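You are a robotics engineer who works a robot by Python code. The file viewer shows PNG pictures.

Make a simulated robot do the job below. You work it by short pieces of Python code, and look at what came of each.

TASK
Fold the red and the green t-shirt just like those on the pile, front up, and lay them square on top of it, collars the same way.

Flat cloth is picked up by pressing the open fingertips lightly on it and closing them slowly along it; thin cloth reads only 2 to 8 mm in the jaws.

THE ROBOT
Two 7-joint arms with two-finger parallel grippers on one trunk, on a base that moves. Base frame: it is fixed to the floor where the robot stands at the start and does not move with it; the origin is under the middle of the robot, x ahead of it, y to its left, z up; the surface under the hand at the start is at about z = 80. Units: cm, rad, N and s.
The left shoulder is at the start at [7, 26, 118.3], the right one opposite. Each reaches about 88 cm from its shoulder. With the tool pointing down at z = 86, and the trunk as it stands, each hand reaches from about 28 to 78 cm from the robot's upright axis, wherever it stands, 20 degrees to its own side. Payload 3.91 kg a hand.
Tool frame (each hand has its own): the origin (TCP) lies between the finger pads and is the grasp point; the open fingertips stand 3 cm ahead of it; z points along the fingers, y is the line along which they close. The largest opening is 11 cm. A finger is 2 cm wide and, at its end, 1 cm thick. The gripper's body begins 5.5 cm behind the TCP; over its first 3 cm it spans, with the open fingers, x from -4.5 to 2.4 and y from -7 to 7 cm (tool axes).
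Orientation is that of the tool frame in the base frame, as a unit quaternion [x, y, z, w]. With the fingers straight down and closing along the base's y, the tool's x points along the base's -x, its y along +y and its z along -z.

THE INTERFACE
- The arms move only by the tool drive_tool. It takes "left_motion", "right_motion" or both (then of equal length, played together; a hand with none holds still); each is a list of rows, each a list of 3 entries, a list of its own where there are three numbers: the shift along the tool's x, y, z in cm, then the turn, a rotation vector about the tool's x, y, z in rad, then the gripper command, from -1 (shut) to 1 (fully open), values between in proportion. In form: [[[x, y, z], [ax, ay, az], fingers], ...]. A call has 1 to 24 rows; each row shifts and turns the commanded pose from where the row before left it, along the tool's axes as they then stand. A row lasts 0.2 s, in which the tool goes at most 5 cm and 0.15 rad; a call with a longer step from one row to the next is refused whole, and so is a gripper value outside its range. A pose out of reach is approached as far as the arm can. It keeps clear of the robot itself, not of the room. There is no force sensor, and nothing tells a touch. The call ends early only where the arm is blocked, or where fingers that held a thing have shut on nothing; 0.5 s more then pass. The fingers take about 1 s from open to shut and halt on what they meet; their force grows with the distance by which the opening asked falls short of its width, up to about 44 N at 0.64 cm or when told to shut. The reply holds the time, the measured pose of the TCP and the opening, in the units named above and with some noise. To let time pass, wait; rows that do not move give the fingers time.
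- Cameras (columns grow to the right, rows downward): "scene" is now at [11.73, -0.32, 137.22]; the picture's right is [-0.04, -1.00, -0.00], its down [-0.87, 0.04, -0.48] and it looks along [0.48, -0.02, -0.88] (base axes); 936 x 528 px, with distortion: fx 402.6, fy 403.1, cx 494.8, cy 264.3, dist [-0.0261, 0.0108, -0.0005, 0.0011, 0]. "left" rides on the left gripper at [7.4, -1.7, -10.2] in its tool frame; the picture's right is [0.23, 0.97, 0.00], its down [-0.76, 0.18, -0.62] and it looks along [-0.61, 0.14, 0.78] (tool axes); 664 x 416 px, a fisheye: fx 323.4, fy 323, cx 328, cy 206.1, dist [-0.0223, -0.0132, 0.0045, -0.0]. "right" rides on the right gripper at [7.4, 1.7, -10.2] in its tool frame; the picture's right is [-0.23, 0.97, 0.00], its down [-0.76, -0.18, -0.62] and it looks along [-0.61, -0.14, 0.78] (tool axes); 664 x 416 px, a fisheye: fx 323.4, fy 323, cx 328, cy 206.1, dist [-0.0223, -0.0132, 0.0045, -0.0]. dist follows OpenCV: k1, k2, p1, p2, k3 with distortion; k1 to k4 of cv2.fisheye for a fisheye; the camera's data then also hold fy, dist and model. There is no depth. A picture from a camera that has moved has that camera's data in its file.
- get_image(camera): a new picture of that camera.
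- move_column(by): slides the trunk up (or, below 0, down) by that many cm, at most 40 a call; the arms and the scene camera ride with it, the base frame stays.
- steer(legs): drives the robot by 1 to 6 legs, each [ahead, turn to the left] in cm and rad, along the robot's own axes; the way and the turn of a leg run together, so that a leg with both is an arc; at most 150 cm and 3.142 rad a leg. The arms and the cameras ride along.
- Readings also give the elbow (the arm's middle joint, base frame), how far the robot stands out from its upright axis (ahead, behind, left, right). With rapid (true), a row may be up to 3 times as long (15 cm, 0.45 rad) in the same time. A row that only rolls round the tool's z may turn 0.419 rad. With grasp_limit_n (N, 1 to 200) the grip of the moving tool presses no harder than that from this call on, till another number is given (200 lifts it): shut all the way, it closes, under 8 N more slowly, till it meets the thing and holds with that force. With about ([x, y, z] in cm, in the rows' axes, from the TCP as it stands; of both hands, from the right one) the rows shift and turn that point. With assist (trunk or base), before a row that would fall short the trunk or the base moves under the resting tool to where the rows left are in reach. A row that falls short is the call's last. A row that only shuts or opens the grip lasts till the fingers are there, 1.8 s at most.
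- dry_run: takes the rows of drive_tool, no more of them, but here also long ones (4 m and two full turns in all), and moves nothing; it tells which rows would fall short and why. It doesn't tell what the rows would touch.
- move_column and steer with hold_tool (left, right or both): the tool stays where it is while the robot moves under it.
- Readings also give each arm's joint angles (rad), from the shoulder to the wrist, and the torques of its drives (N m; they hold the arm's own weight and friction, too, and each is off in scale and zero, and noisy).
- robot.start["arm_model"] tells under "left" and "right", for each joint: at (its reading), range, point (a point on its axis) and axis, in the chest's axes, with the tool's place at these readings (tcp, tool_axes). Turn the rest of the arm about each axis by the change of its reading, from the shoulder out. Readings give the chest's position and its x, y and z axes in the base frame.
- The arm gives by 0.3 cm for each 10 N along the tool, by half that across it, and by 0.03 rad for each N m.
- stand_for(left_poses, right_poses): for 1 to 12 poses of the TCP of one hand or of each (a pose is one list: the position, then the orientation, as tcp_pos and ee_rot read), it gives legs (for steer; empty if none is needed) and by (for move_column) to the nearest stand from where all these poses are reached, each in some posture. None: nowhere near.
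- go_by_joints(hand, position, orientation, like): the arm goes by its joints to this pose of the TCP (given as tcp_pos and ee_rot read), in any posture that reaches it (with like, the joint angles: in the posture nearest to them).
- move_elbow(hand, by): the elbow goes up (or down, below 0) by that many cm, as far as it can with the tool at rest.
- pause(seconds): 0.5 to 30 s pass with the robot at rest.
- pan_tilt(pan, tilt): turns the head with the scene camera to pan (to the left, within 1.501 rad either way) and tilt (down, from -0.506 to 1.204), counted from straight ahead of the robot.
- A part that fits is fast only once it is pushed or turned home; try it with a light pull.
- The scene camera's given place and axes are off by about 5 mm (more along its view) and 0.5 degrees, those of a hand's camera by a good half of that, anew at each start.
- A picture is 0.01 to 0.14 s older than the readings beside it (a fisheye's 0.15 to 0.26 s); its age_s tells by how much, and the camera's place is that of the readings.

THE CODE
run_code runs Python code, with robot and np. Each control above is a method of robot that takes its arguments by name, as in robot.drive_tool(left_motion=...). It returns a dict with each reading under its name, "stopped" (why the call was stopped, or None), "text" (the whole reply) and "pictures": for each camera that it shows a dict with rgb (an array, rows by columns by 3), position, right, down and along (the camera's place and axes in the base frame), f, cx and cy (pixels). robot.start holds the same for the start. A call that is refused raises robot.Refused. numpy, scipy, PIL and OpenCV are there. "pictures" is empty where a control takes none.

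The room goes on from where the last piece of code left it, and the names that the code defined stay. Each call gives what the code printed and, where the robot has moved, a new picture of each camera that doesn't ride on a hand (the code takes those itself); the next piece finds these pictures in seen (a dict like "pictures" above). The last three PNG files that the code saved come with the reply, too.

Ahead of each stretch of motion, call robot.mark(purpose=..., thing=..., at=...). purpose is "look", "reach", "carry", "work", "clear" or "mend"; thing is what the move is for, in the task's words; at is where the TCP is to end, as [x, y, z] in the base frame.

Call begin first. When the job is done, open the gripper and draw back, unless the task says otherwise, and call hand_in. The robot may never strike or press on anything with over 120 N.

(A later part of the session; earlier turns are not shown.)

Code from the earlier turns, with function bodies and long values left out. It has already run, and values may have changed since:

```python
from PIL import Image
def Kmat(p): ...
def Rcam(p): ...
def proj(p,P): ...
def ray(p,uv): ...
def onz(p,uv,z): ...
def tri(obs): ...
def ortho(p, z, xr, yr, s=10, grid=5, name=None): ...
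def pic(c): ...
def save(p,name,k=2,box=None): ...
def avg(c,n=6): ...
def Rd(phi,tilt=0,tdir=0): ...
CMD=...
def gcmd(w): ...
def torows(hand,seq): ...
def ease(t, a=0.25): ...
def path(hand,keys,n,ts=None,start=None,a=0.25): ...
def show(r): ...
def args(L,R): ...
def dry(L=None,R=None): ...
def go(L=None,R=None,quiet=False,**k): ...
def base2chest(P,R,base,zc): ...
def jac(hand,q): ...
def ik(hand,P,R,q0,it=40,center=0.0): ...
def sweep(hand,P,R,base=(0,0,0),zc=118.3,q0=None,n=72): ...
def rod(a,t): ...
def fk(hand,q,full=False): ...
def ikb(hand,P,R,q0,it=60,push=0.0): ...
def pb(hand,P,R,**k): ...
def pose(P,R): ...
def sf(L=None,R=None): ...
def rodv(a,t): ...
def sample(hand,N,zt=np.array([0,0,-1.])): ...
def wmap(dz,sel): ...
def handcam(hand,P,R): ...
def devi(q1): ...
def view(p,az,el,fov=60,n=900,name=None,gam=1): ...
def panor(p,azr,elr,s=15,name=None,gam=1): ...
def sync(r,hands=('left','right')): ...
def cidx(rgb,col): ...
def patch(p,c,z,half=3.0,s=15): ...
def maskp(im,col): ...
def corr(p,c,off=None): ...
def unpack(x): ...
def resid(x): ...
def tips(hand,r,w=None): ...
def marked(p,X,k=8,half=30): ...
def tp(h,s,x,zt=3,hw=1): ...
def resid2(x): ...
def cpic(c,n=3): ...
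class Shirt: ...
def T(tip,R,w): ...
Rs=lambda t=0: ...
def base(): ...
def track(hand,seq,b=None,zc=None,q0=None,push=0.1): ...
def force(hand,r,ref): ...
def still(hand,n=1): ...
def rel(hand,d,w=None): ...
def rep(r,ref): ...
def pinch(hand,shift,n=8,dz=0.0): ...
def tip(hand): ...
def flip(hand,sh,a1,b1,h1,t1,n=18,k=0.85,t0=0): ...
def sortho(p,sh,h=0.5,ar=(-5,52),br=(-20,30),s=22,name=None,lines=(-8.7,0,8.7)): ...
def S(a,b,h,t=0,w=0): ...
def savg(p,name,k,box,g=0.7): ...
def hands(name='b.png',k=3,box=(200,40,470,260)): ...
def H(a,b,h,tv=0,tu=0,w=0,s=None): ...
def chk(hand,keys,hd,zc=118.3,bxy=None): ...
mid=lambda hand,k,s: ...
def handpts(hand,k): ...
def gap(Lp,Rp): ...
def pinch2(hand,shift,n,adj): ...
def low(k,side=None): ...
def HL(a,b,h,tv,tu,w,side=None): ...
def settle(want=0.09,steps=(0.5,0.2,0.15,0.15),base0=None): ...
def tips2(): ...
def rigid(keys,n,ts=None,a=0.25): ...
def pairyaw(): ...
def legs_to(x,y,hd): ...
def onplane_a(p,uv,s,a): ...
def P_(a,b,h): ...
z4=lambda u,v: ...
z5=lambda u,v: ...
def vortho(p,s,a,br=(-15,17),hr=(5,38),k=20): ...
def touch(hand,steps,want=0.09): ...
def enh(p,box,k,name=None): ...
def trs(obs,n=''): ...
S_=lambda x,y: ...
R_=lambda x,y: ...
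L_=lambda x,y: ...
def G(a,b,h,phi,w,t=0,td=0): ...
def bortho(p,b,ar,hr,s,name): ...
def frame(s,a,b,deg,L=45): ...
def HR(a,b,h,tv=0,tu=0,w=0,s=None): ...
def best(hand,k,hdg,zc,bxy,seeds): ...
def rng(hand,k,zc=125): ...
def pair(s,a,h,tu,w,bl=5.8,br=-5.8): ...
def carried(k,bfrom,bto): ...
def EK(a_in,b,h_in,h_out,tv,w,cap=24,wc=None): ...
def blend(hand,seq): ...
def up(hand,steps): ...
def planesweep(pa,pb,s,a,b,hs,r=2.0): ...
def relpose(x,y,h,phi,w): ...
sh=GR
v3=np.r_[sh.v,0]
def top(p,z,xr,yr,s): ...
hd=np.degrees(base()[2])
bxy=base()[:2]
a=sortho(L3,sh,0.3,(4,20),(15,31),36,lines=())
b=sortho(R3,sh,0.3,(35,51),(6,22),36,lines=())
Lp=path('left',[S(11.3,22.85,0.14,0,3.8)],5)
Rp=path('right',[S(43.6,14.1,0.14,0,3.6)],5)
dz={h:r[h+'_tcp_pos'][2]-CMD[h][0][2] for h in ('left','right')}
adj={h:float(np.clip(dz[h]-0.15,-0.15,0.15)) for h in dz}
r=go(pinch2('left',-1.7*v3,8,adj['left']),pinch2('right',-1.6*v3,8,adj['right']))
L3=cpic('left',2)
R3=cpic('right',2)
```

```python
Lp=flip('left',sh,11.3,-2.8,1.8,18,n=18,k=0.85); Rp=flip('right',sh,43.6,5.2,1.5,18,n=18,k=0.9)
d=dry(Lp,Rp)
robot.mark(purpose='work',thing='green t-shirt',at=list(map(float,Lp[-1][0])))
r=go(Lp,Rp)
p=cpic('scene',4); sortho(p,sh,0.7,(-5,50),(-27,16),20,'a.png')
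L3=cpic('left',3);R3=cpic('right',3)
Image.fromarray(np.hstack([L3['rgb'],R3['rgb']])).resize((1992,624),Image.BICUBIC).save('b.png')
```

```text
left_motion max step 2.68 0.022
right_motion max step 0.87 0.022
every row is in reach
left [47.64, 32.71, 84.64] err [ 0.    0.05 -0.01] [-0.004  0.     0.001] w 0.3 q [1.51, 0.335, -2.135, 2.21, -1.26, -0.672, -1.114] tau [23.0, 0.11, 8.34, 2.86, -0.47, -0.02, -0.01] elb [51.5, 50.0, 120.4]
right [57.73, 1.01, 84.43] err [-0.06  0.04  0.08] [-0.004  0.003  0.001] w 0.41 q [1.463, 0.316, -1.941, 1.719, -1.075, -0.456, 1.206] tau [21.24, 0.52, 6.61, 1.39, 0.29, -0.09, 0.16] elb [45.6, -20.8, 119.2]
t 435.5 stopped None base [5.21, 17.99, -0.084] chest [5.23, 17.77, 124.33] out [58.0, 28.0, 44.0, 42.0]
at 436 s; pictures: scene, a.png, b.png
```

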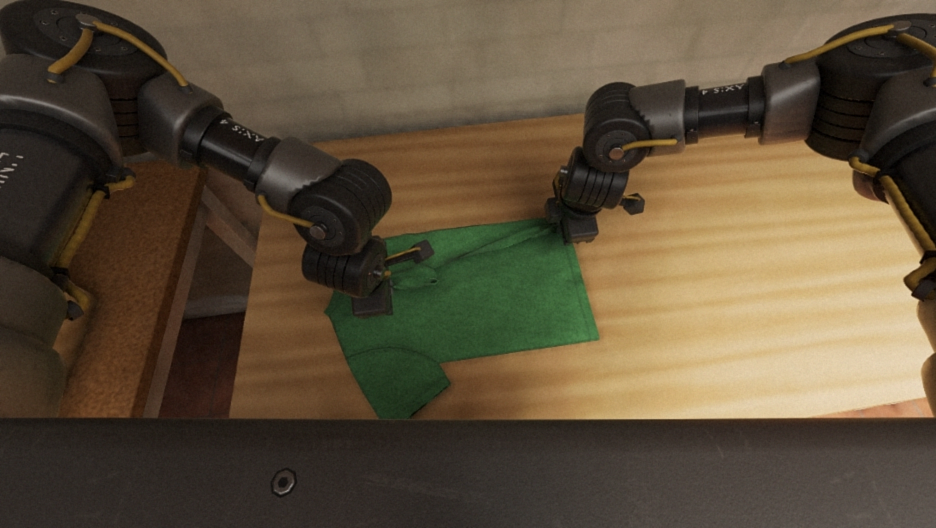

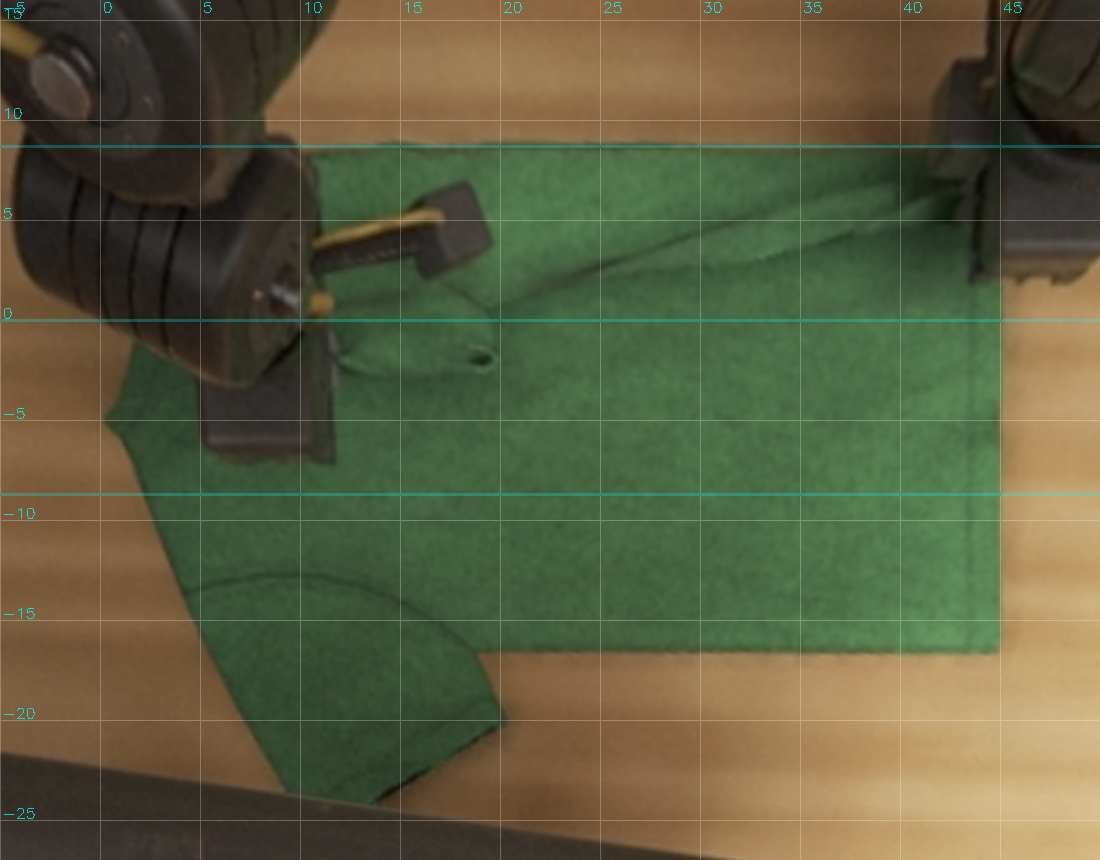

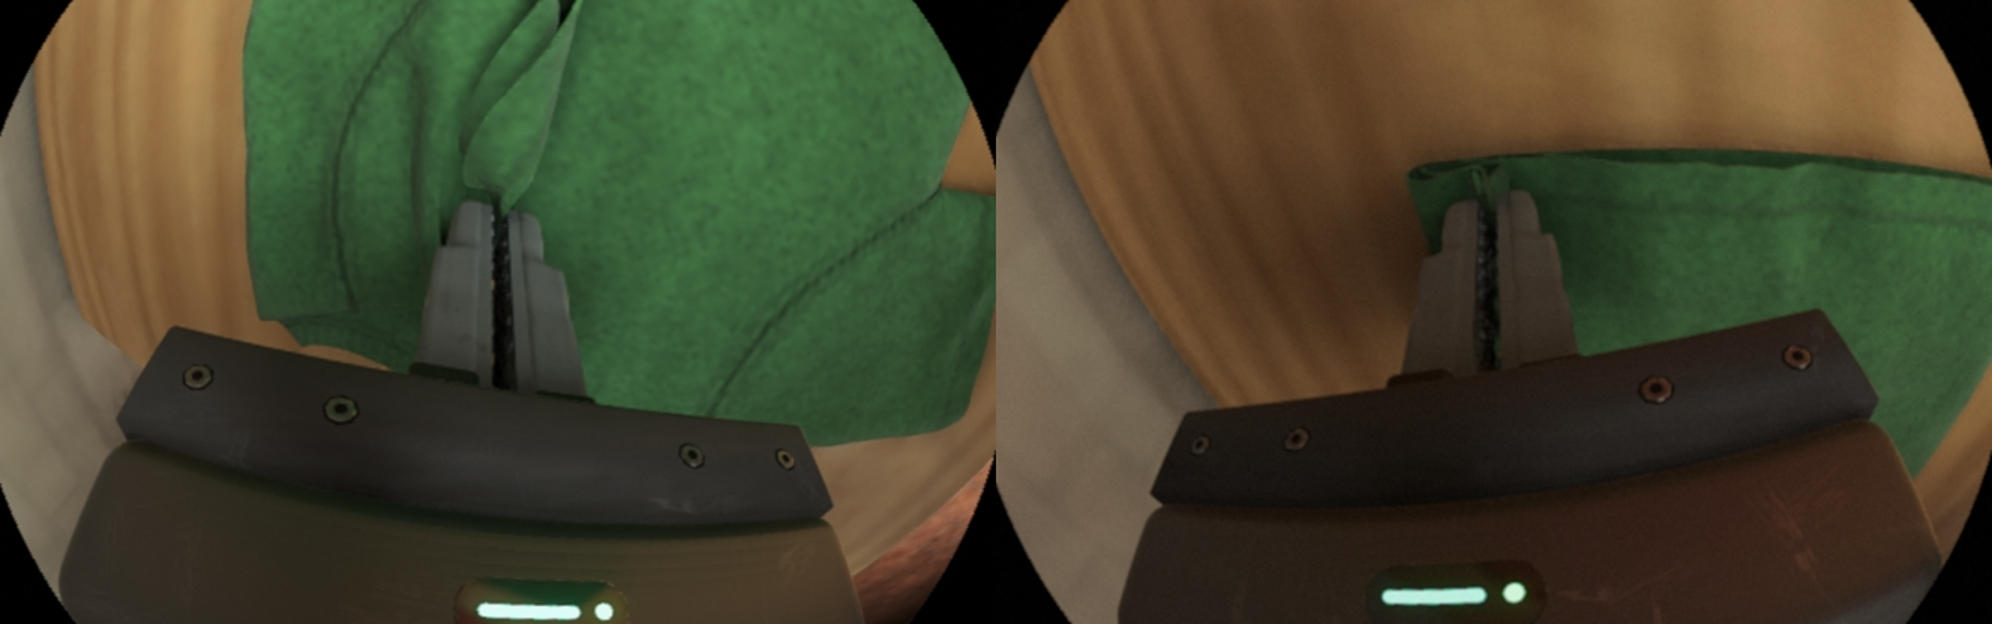

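```python
Lp=path('left',[S(11.3,-1.2,2.0,8,3.6)],6,a=0.1); Rp=path('right',[S(43.6,6.5,1.7,8,3.0)],6,a=0.1)
robot.mark(purpose='clear',thing='green t-shirt',at=list(map(float,Lp[-1][0])))
r=go(Lp,Rp,quiet=True)
p=cpic('scene',3); sortho(p,sh,0.7,(-5,50),(-12,14),20,'a.png')
L3=cpic('left',3);R3=cpic('right',3); hands('b.png',2.5,(150,0,520,270))
```

```text
at 437 s; pictures: scene, a.png, b.png
```

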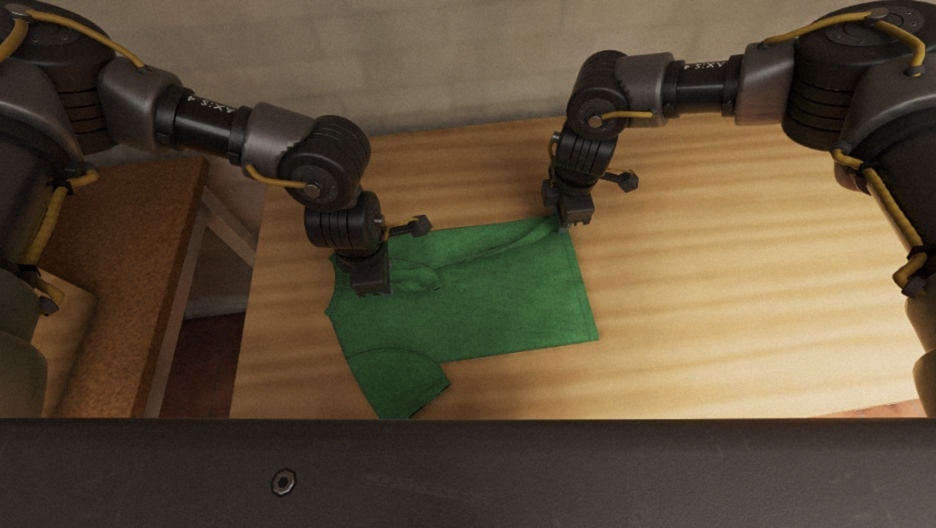

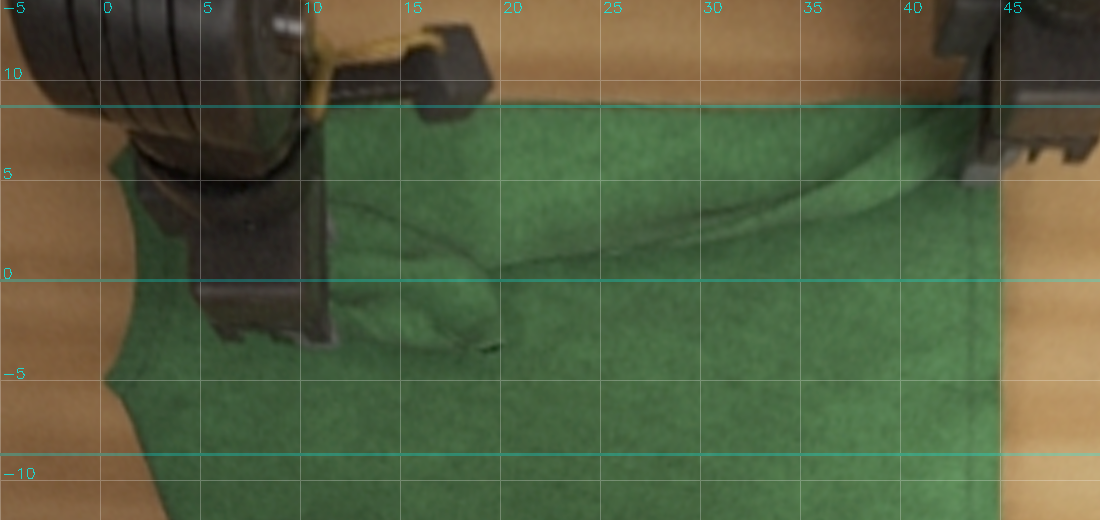

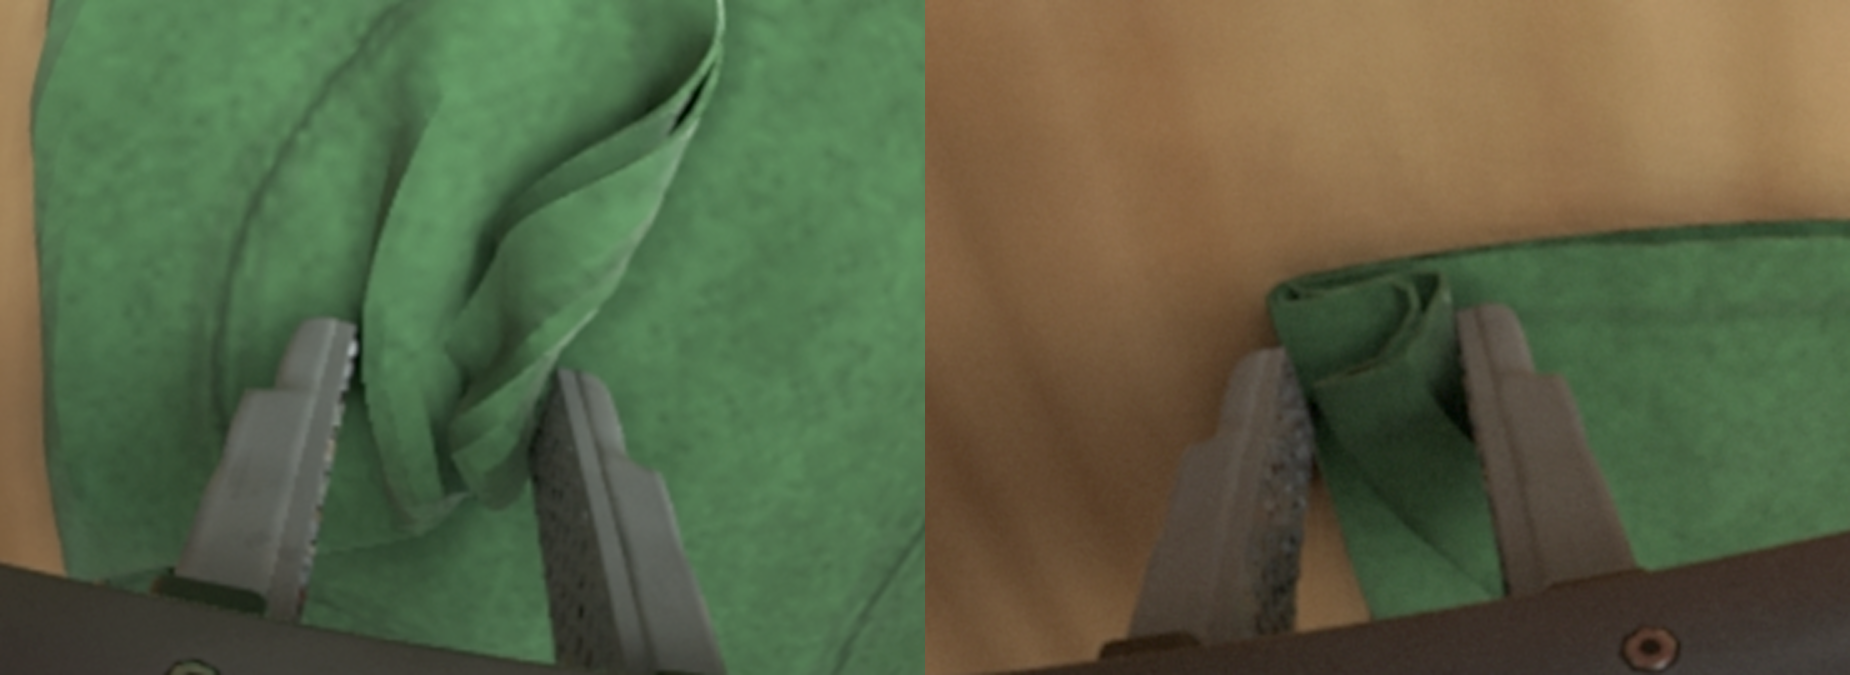

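```python
Lp=path('left',[S(11.3,-3,1.3,3,3.4),S(11.3,-6,1.0,0,3.2),S(11.3,-9.8,0.95,0,3.2),S(11.3,-14,4.5,-2,3.6),S(11.3,-22.7,2.3,0,3.8)],24,ts=[0.14,0.32,0.54,0.74,1],a=0.1)
Rp=path('right',[S(43.4,4.8,1.45,3,2.8),S(43.3,2.2,1.0,0,2.8),S(43.3,-1.8,0.95,0,2.8),S(43.5,-6,4.5,0,3.4),S(43.6,-14.1,2.3,0,3.6)],24,ts=[0.14,0.32,0.54,0.74,1],a=0.1)
print(chk('left',Lp[::2],hd,124.5,bxy)); d=dry(Lp,Rp)
robot.mark(purpose='work',thing='green t-shirt',at=list(map(float,Lp[-1][0])))
if 'every row' in d['text']:
    r=go(Lp,Rp)
    p=cpic('scene',3); sortho(p,sh,0.7,(-5,50),(-27,14),20,'a.png')
    L3=cpic('left',3);R3=cpic('right',3)
    a=sortho(L3,sh,0.3,(4,20),(-31,-15),36,lines=()); b=sortho(R3,sh,0.3,(35,51),(-22,-6),36,lines=())
    Image.fromarray(np.hstack([a,b])).save('c.png')
    Image.fromarray(np.hstack([L3['rgb'],R3['rgb']])).resize((1992,624),Image.BICUBIC).save('b.png')
```

```text
0.0/0.39j5 0.0/0.40j5 0.0/0.40j5 0.0/0.40j5 0.0/0.38j4 0.0/0.34j4 0.0/0.29j4 0.0/0.21j4 0.0/0.12j4 0.0/0.05j4 0.8/0.00j4 2.5/0.00j4
left_motion max step 1.83 0.029
right_motion max step 1.67 0.029
left hand would fall short: row 22, 23 (row 22: joint 3, 4 at its end (1 is at the shoulder); short by 1.9 cm and 0.0 rad; the last pose is in reach with the trunk moved by 5.0 cm; with assist the robot looks for a place from which the rows are in reach)
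at 437 s; pictures: scene
```

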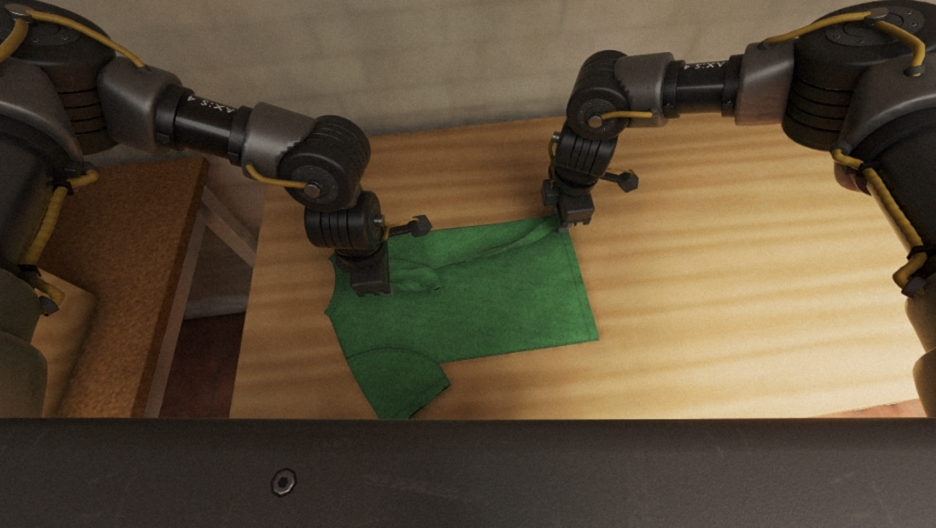

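```python
Lp=path('left',[S(11.3,-3,1.3,3,3.4),S(11.3,-6,1.0,0,3.2),S(11.3,-9.8,0.95,0,3.2),S(11.3,-12,1.8,0,3.5)],16,ts=[0.2,0.47,0.8,1],a=0.12)
Rp=path('right',[S(43.4,4.8,1.45,3,2.8),S(43.3,2.2,1.0,0,2.8),S(43.3,-1.8,0.95,0,2.8),S(43.5,-4,1.8,0,3.2)],16,ts=[0.2,0.47,0.8,1],a=0.12)
robot.mark(purpose='work',thing='green t-shirt',at=list(map(float,Lp[-1][0])))
r=go(Lp,Rp)
robot.mark(purpose='reach',thing='green t-shirt',at=list(map(float,S(11.3,-22.8,0.2)[0])))
r=robot.move_column(by=6); sync(r); show(r)
p=cpic('scene',3); sortho(p,sh,0.7,(-5,50),(-27,14),20,'a.png')
L3=cpic('left',3);R3=cpic('right',3)
Image.fromarray(np.hstack([L3['rgb'],R3['rgb']])).resize((1992,624),Image.BICUBIC).save('b.png')
a=sortho(L3,sh,0.3,(0,22),(-29,9),22,lines=()); b=sortho(R3,sh,0.3,(28,50),(-29,9),22,lines=())
Image.fromarray(np.hstack([a,b])).save('c.png')
```

```text
left [39.4, 32.1, 84.77] err [ 0.02 -0.01 -0.03] [ 0.001 -0.001  0.001] w 3.29 q [1.484, 0.353, -2.079, 2.304, -1.21, -0.415, -1.091] tau [22.31, -0.16, 9.02, 2.62, -0.02, 0.3, -0.13] elb [51.3, 50.5, 119.7]
right [49.54, 0.46, 84.88] err [ 0.01 -0.06  0.08] [0.001 0.001 0.002] w 3.18 q [1.475, 0.323, -1.916, 1.824, -1.225, -0.178, 1.332] tau [20.88, 1.05, 6.45, 2.39, -0.08, 0.26, 0.25] elb [45.6, -21.0, 119.8]
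t 440.9 stopped None base [5.21, 17.99, -0.084] chest [5.24, 17.74, 124.35] out [52.0, 28.0, 44.0, 42.0]
left [39.4, 32.12, 90.69] err [0. 0. 0.] [0. 0. 0.] w 3.29 q [1.484, 0.351, -2.086, 2.302, -1.204, -0.419, -1.094] tau [22.57, 0.17, 8.77, 3.09, -0.06, 0.3, -0.14] elb [51.3, 50.5, 125.7]
right [49.55, 0.48, 90.74] err [0. 0. 0.] [0. 0. 0.] w 3.18 q [1.475, 0.321, -1.925, 1.82, -1.218, -0.178, 1.33] tau [20.97, 1.13, 6.62, 2.35, -0.08, 0.31, 0.27] elb [45.7, -21.0, 125.8]
t 442.3 stopped None base [5.21, 17.99, -0.084] chest [5.27, 17.75, 130.42] out [52.0, 28.0, 44.0, 42.0]
at 442 s; pictures: scene, a.png, b.png, c.png
```

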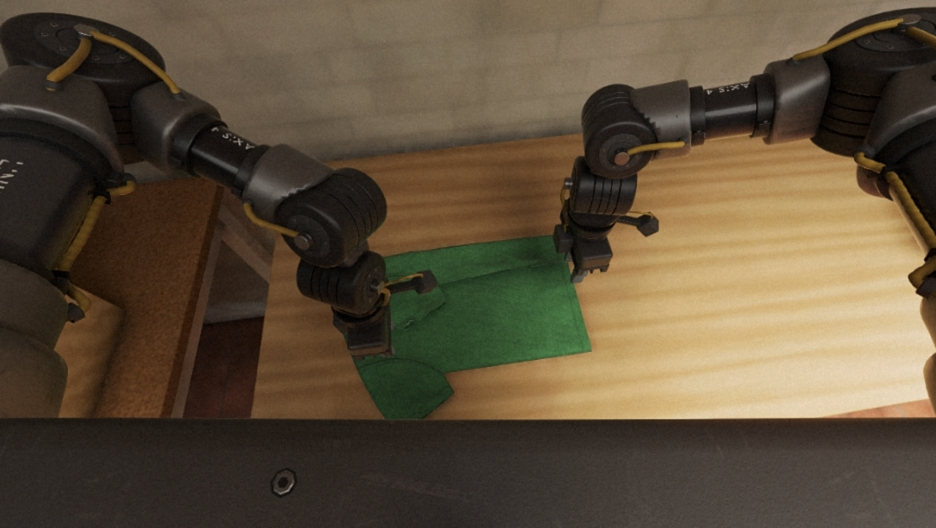

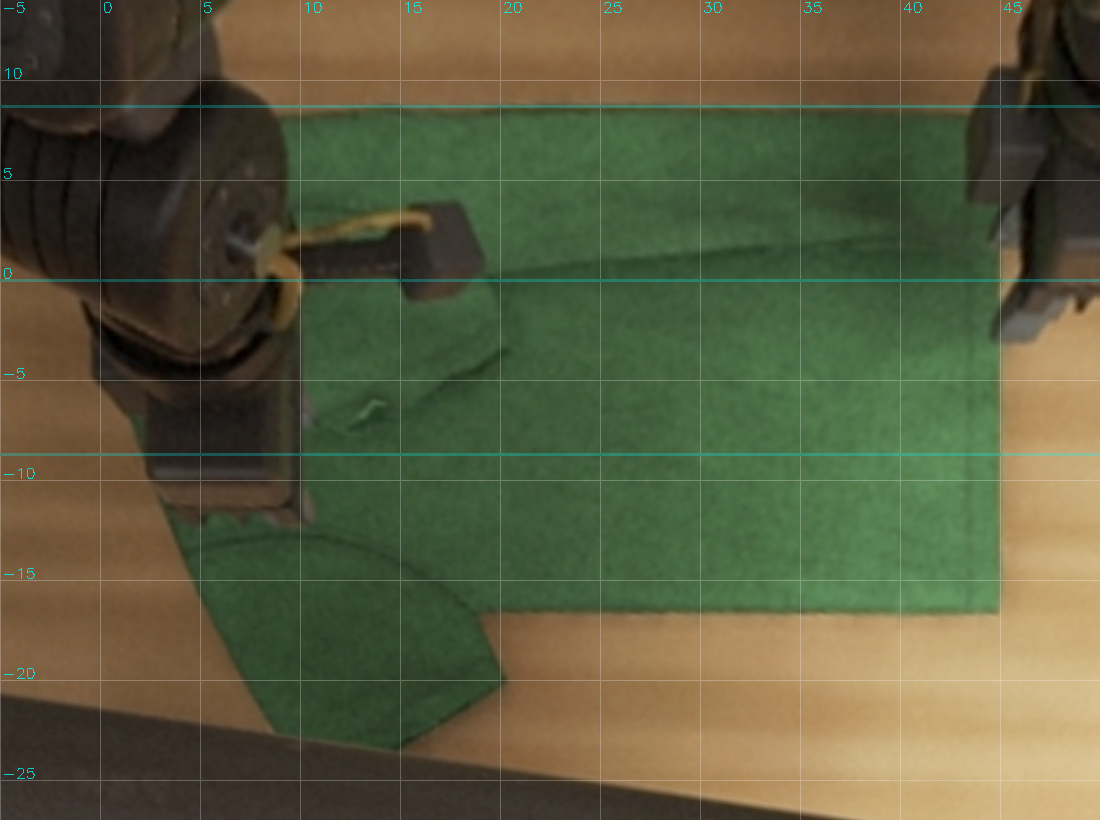

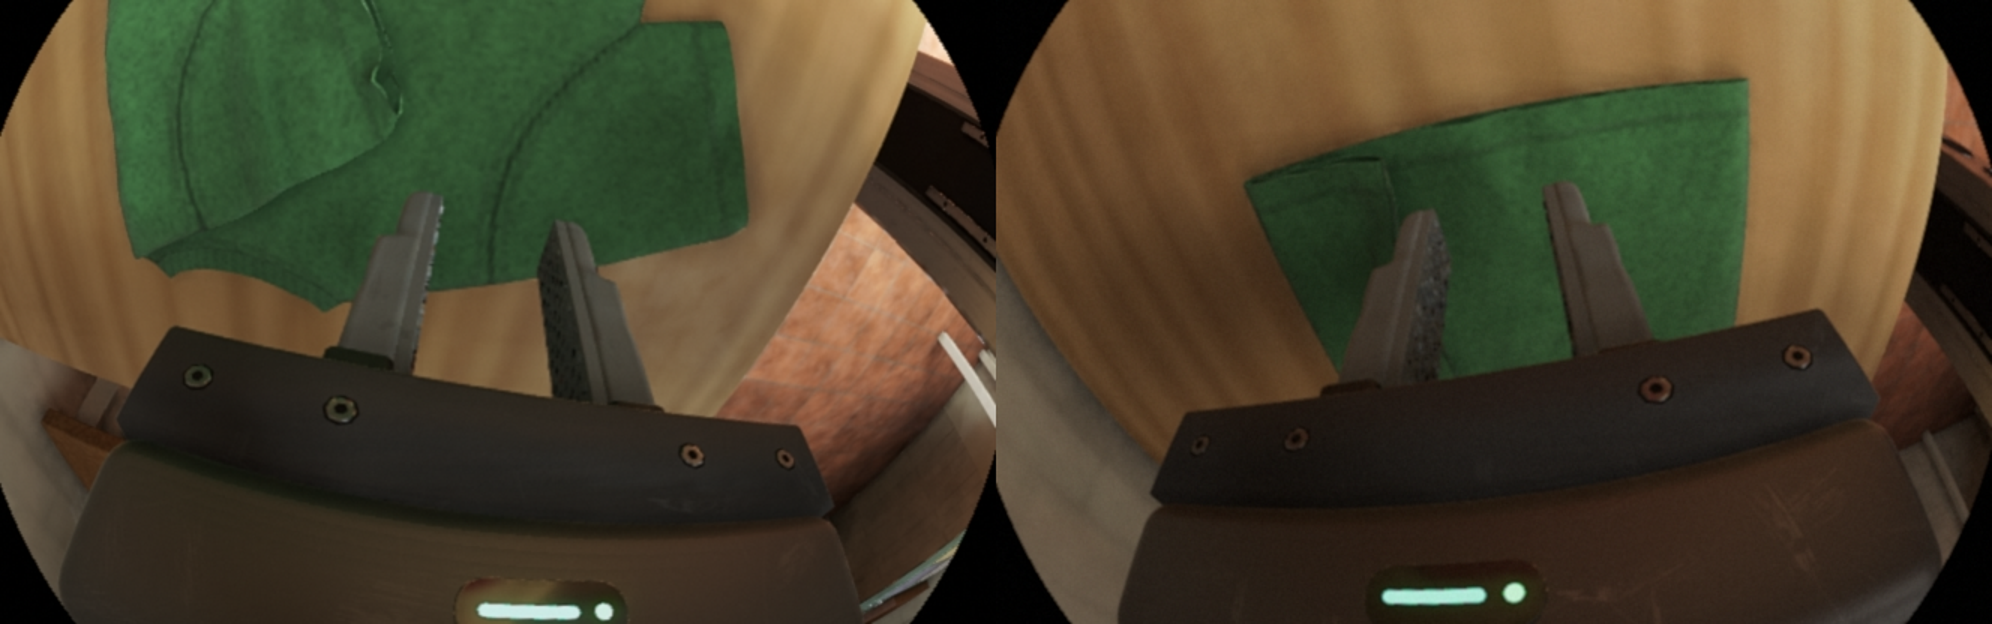

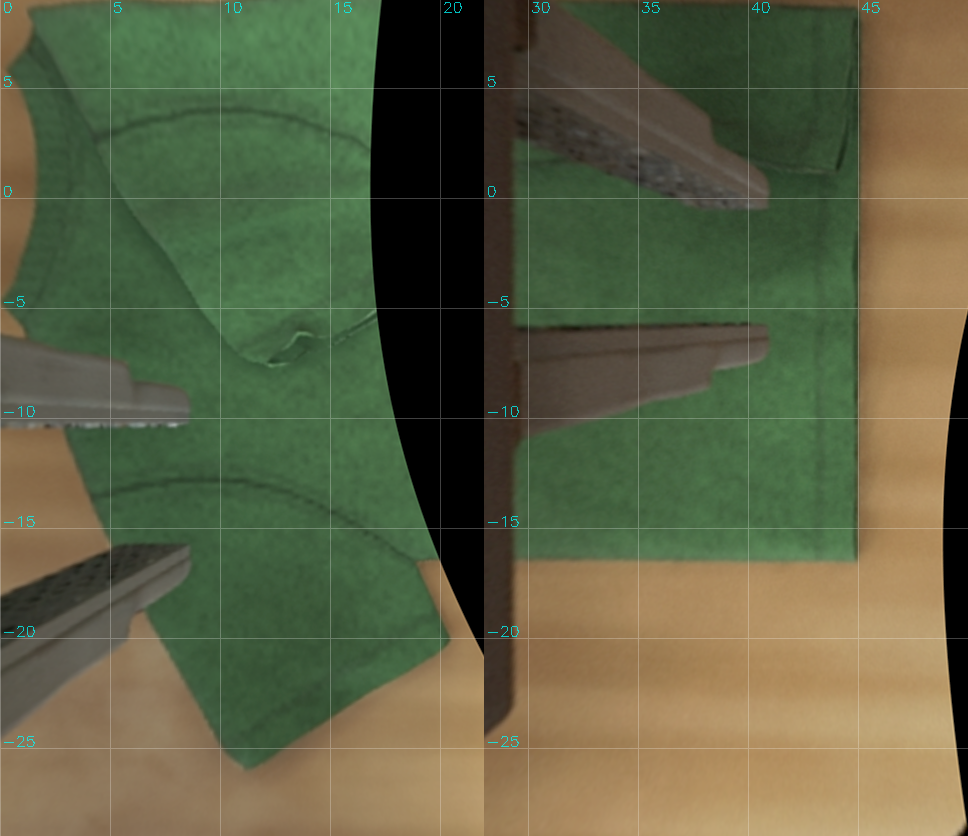

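```python
Lp=path('left',[S(11.3,-21.5,3.2,0,3.8),S(11.3,-22.75,0.9,0,3.8),S(11.3,-22.75,0.14,0,3.8)],13,ts=[0.62,0.88,1]); Rp=path('right',[S(43.5,-12.7,3.2,0,3.6),S(43.5,-13.9,0.9,0,3.6),S(43.5,-13.9,0.14,0,3.6)],13,ts=[0.62,0.88,1])
d=dry(Lp,Rp)
robot.mark(purpose='reach',thing='green t-shirt',at=list(map(float,Lp[-1][0])))
if 'every row' in d['text']:
    r=go(Lp,Rp); dz={h:r[h+'_tcp_pos'][2]-CMD[h][0][2] for h in ('left','right')}; print(dz)
    adj={h:float(np.clip(dz[h]-0.15,-0.15,0.15)) for h in dz}
    r=go(pinch2('left',1.7*v3,8,adj['left']),pinch2('right',1.6*v3,8,adj['right']))
    L3=cpic('left',2);R3=cpic('right',2); hands()
```

```text
left_motion max step 2.01 0.0
right_motion max step 1.86 0.001
every row is in reach
left [28.63, 31.43, 83.25] err [-0.03  0.05  0.11] [-0.007 -0.002  0.001] w 3.7 q [1.216, 0.136, -2.276, 2.332, -1.241, -0.77, -0.798] tau [17.92, -0.66, 6.25, 4.51, 0.01, 0.23, -0.16] elb [49.3, 42.9, 115.3]
right [39.66, -0.16, 83.28] err [ 0.01 -0.01  0.14] [-0.001 -0.004 -0.001] w 3.48 q [1.274, 0.346, -2.007, 1.997, -1.185, -0.475, 1.471] tau [17.47, 0.51, 5.12, 3.89, 0.02, 0.28, 0.24] elb [43.6, -21.8, 118.4]
t 445.5 stopped None base [5.21, 17.99, -0.084] chest [5.21, 17.74, 130.3] out [50.0, 28.0, 37.0, 43.0]
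{'left': np.float64(0.10999999999999943), 'right': np.float64(0.14000000000000057)}
left [30.33, 31.52, 83.27] err [-0.02  0.02  0.17] [-0.007  0.001  0.005] w 0.41 q [1.232, 0.192, -2.244, 2.297, -1.204, -0.733, -0.908] tau [18.29, -0.77, 6.33, 3.56, -0.18, 0.11, -0.14] elb [49.5, 45.0, 116.2]
right [41.21, -0.02, 83.26] err [-0.04  0.02  0.13] [-0.003 -0.009 -0.001] w 0.41 q [1.29, 0.337, -2.014, 1.946, -1.159, -0.449, 1.428] tau [17.27, 0.88, 4.72, 3.16, 0.01, 0.05, 0.26] elb [43.9, -21.5, 119.0]
t 448.4 stopped None base [5.21, 17.99, -0.084] chest [5.17, 17.75, 130.48] out [50.0, 28.0, 39.0, 43.0]
at 448 s; pictures: scene, b.png
```

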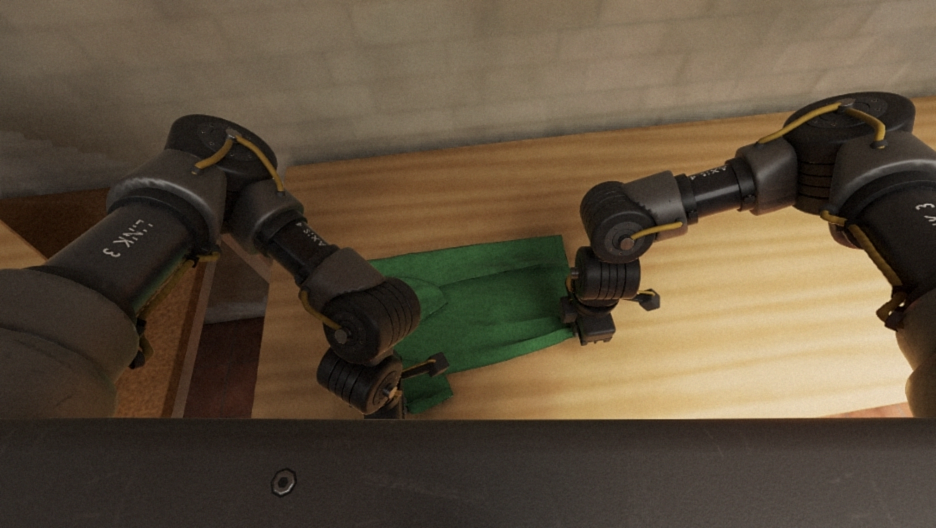

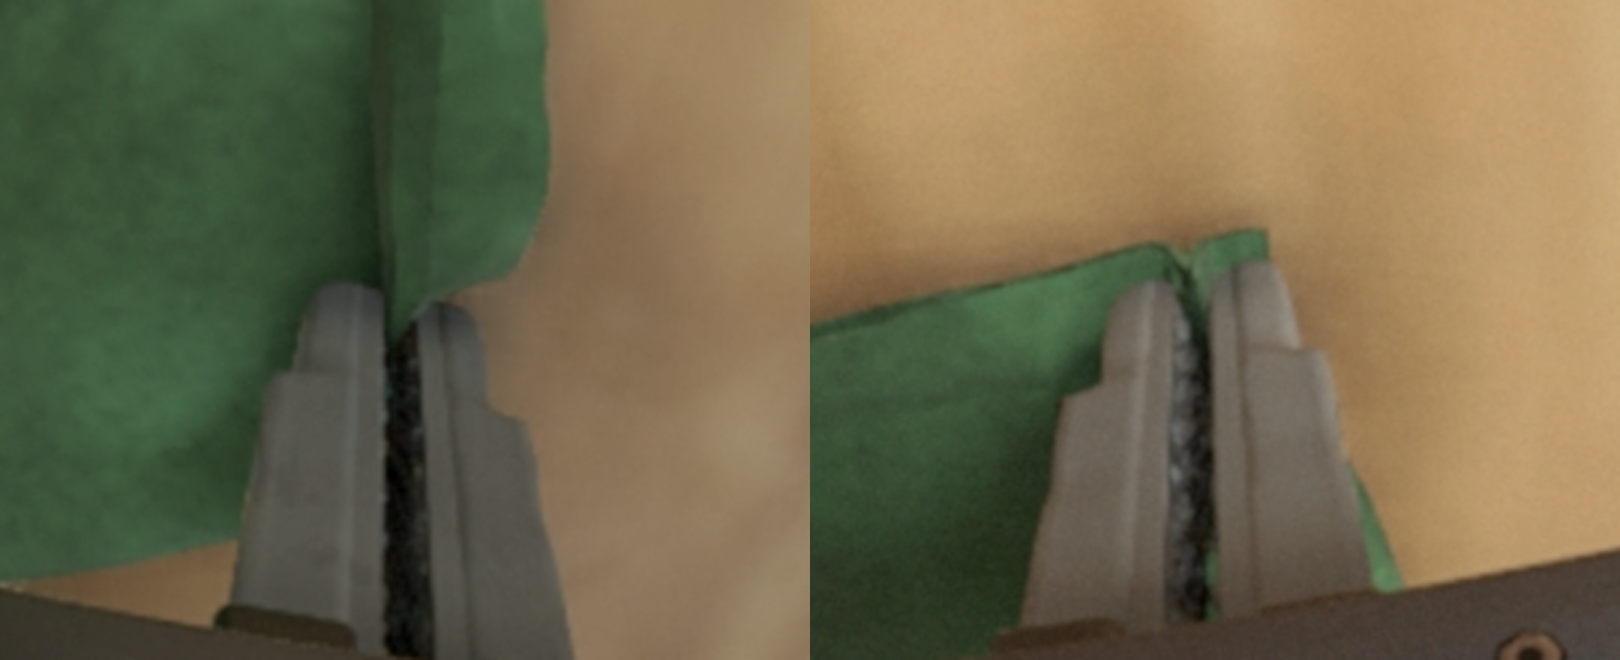

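```python
Lp=flip('left',sh,11.3,2.6,2.0,-18,n=18,k=0.85); Rp=flip('right',sh,43.5,-5.4,1.5,-18,n=18,k=0.9)
d=dry(Lp,Rp)
robot.mark(purpose='work',thing='green t-shirt',at=list(map(float,Lp[-1][0])))
r=go(Lp,Rp)
p=cpic('scene',4); sortho(p,sh,0.7,(-5,50),(-14,14),20,'a.png')
L3=cpic('left',3);R3=cpic('right',3)
Image.fromarray(np.hstack([L3['rgb'],R3['rgb']])).resize((1992,624),Image.BICUBIC).save('b.png')
```

```text
left_motion max step 2.65 0.022
right_motion max step 0.83 0.022
every row is in reach
left [54.9, 33.16, 84.94] err [0.02 0.01 0.09] [-0.001 -0.002 -0.001] w 0.41 q [1.449, 0.321, -2.131, 1.395, -1.061, 0.279, -1.902] tau [27.93, 1.89, 9.25, 0.79, -0.24, 0.29, -0.12] elb [51.3, 49.5, 124.1]
right [49.06, 0.5, 84.52] err [0.   0.01 0.17] [-0.002 -0.009  0.   ] w 0.41 q [1.356, 0.202, -1.969, 1.412, -1.251, 0.127, 1.07] tau [21.43, 0.95, 5.31, 1.87, -0.32, 0.43, 0.24] elb [46.0, -16.6, 121.0]
t 452.5 stopped None base [5.21, 17.99, -0.084] chest [5.22, 17.75, 130.2] out [60.0, 28.0, 44.0, 38.0]
at 453 s; pictures: scene, a.png, b.png
```

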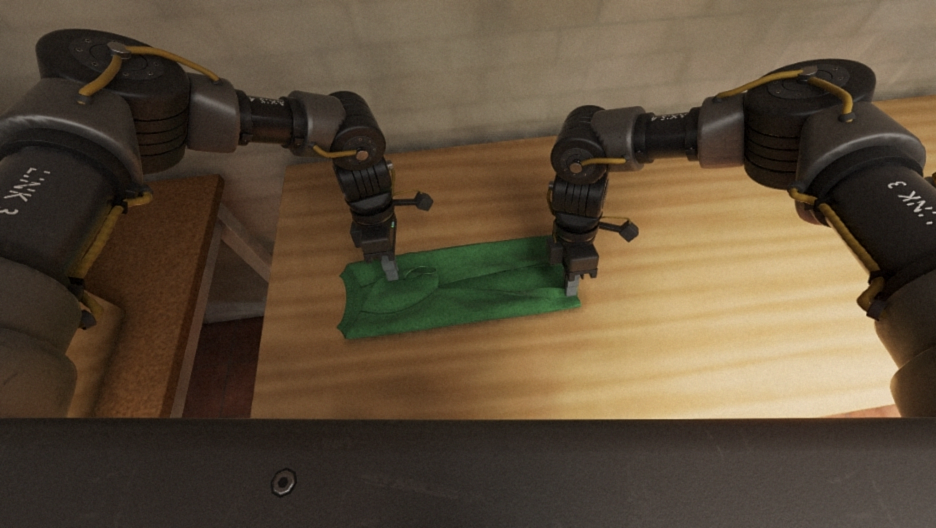

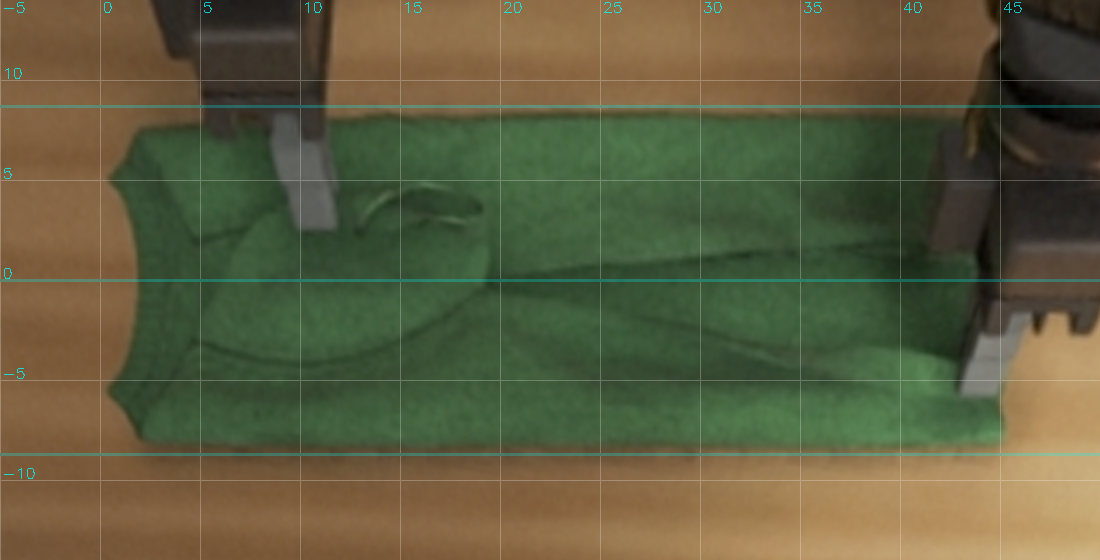

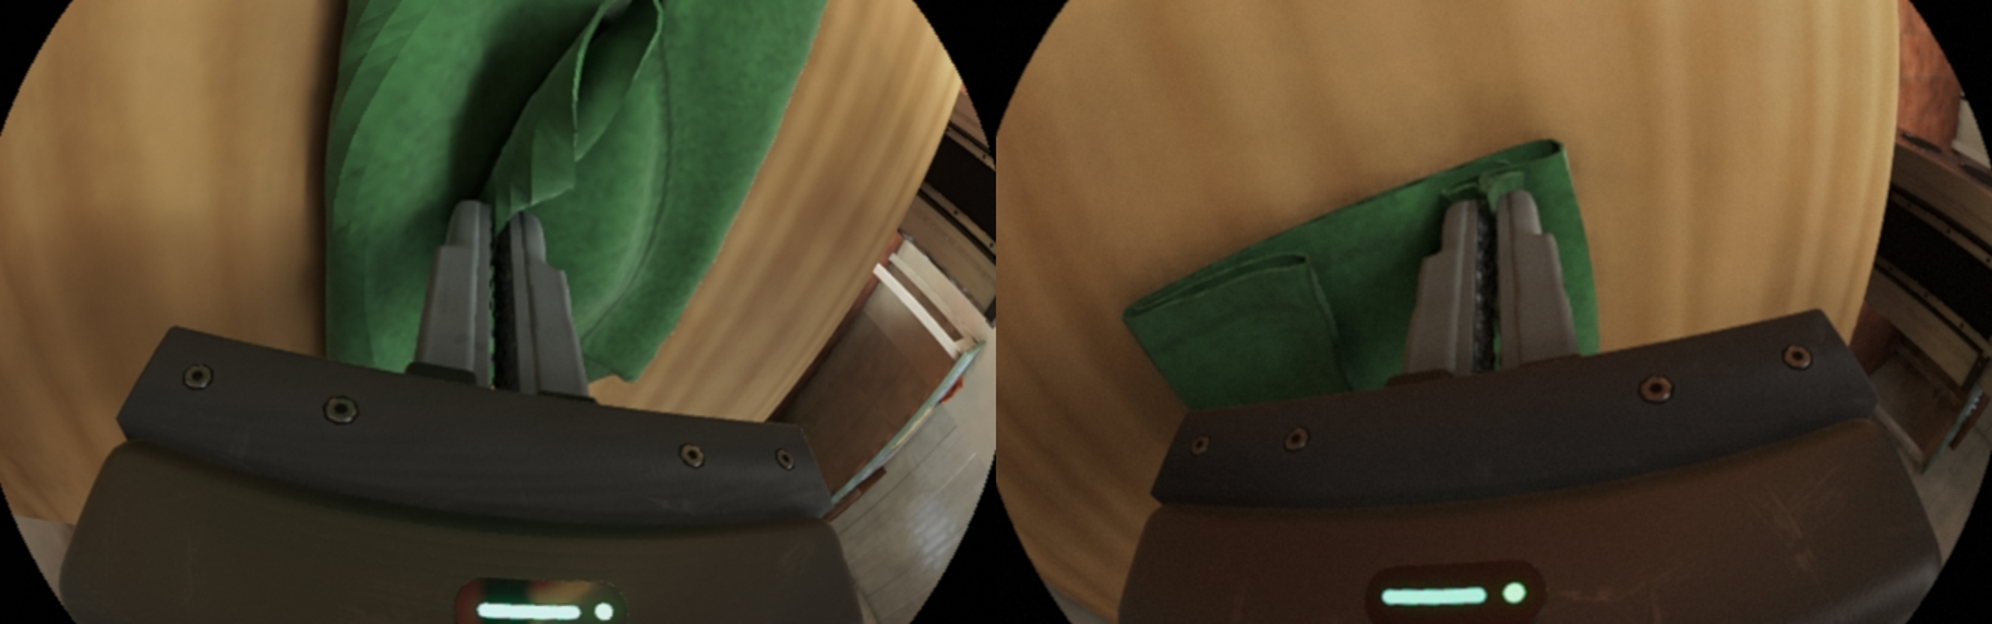

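```python
Lp=path('left',[S(11.3,1.0,2.2,-8,3.6)],6,a=0.1); Rp=path('right',[S(43.5,-6.7,1.7,-8,3.0)],6,a=0.1)
Lq=path('left',[S(11.3,2.8,1.85,2,3.4),S(11.3,5.5,1.75,8,3.2),S(11.3,9.2,1.75,8,3.2),S(11,11,6,3,3.6)],17,ts=[0.2,0.45,0.74,1],a=0.12,start=Lp[-1])
Rq=path('right',[S(43.3,-5.0,1.55,2,2.8),S(43.2,-2.4,1.38,11,2.8),S(43.2,1.3,1.38,11,2.8),S(43.2,2.5,6,3,3.4)],17,ts=[0.2,0.45,0.74,1],a=0.12,start=Rp[-1])
d=dry(Lp+Lq,Rp+Rq)
robot.mark(purpose='work',thing='green t-shirt',at=list(map(float,Lq[-1][0])))
r=go(Lp+Lq,Rp+Rq)
p=cpic('scene',4); sortho(p,sh,0.7,(-5,50),(-14,14),20,'a.png')
L3=cpic('left',3);R3=cpic('right',3)
Image.fromarray(np.hstack([L3['rgb'],R3['rgb']])).resize((1992,624),Image.BICUBIC).save('b.png')
```

```text
left_motion max step 1.49 0.058
right_motion max step 1.58 0.058
every row is in reach
left [62.17, 33.97, 89.09] err [0.01 0.03 0.09] [-0.003 -0.003 -0.004] w 3.59 q [1.552, 0.379, -2.119, 1.515, -0.997, -0.04, -1.85] tau [28.18, 0.38, 9.48, 0.29, 0.01, 0.18, -0.17] elb [51.3, 51.5, 128.0]
right [55.84, 1.31, 89.18] err [0.   0.07 0.18] [-0.003 -0.003  0.002] w 3.4 q [1.454, 0.258, -1.929, 1.567, -1.162, -0.164, 1.154] tau [21.77, 0.25, 6.33, 1.44, 0.08, 0.11, 0.24] elb [46.2, -18.7, 124.9]
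t 457.6 stopped None base [5.21, 17.99, -0.084] chest [5.23, 17.78, 130.33] out [61.0, 28.0, 46.0, 40.0]
at 458 s; pictures: scene, a.png, b.png
```

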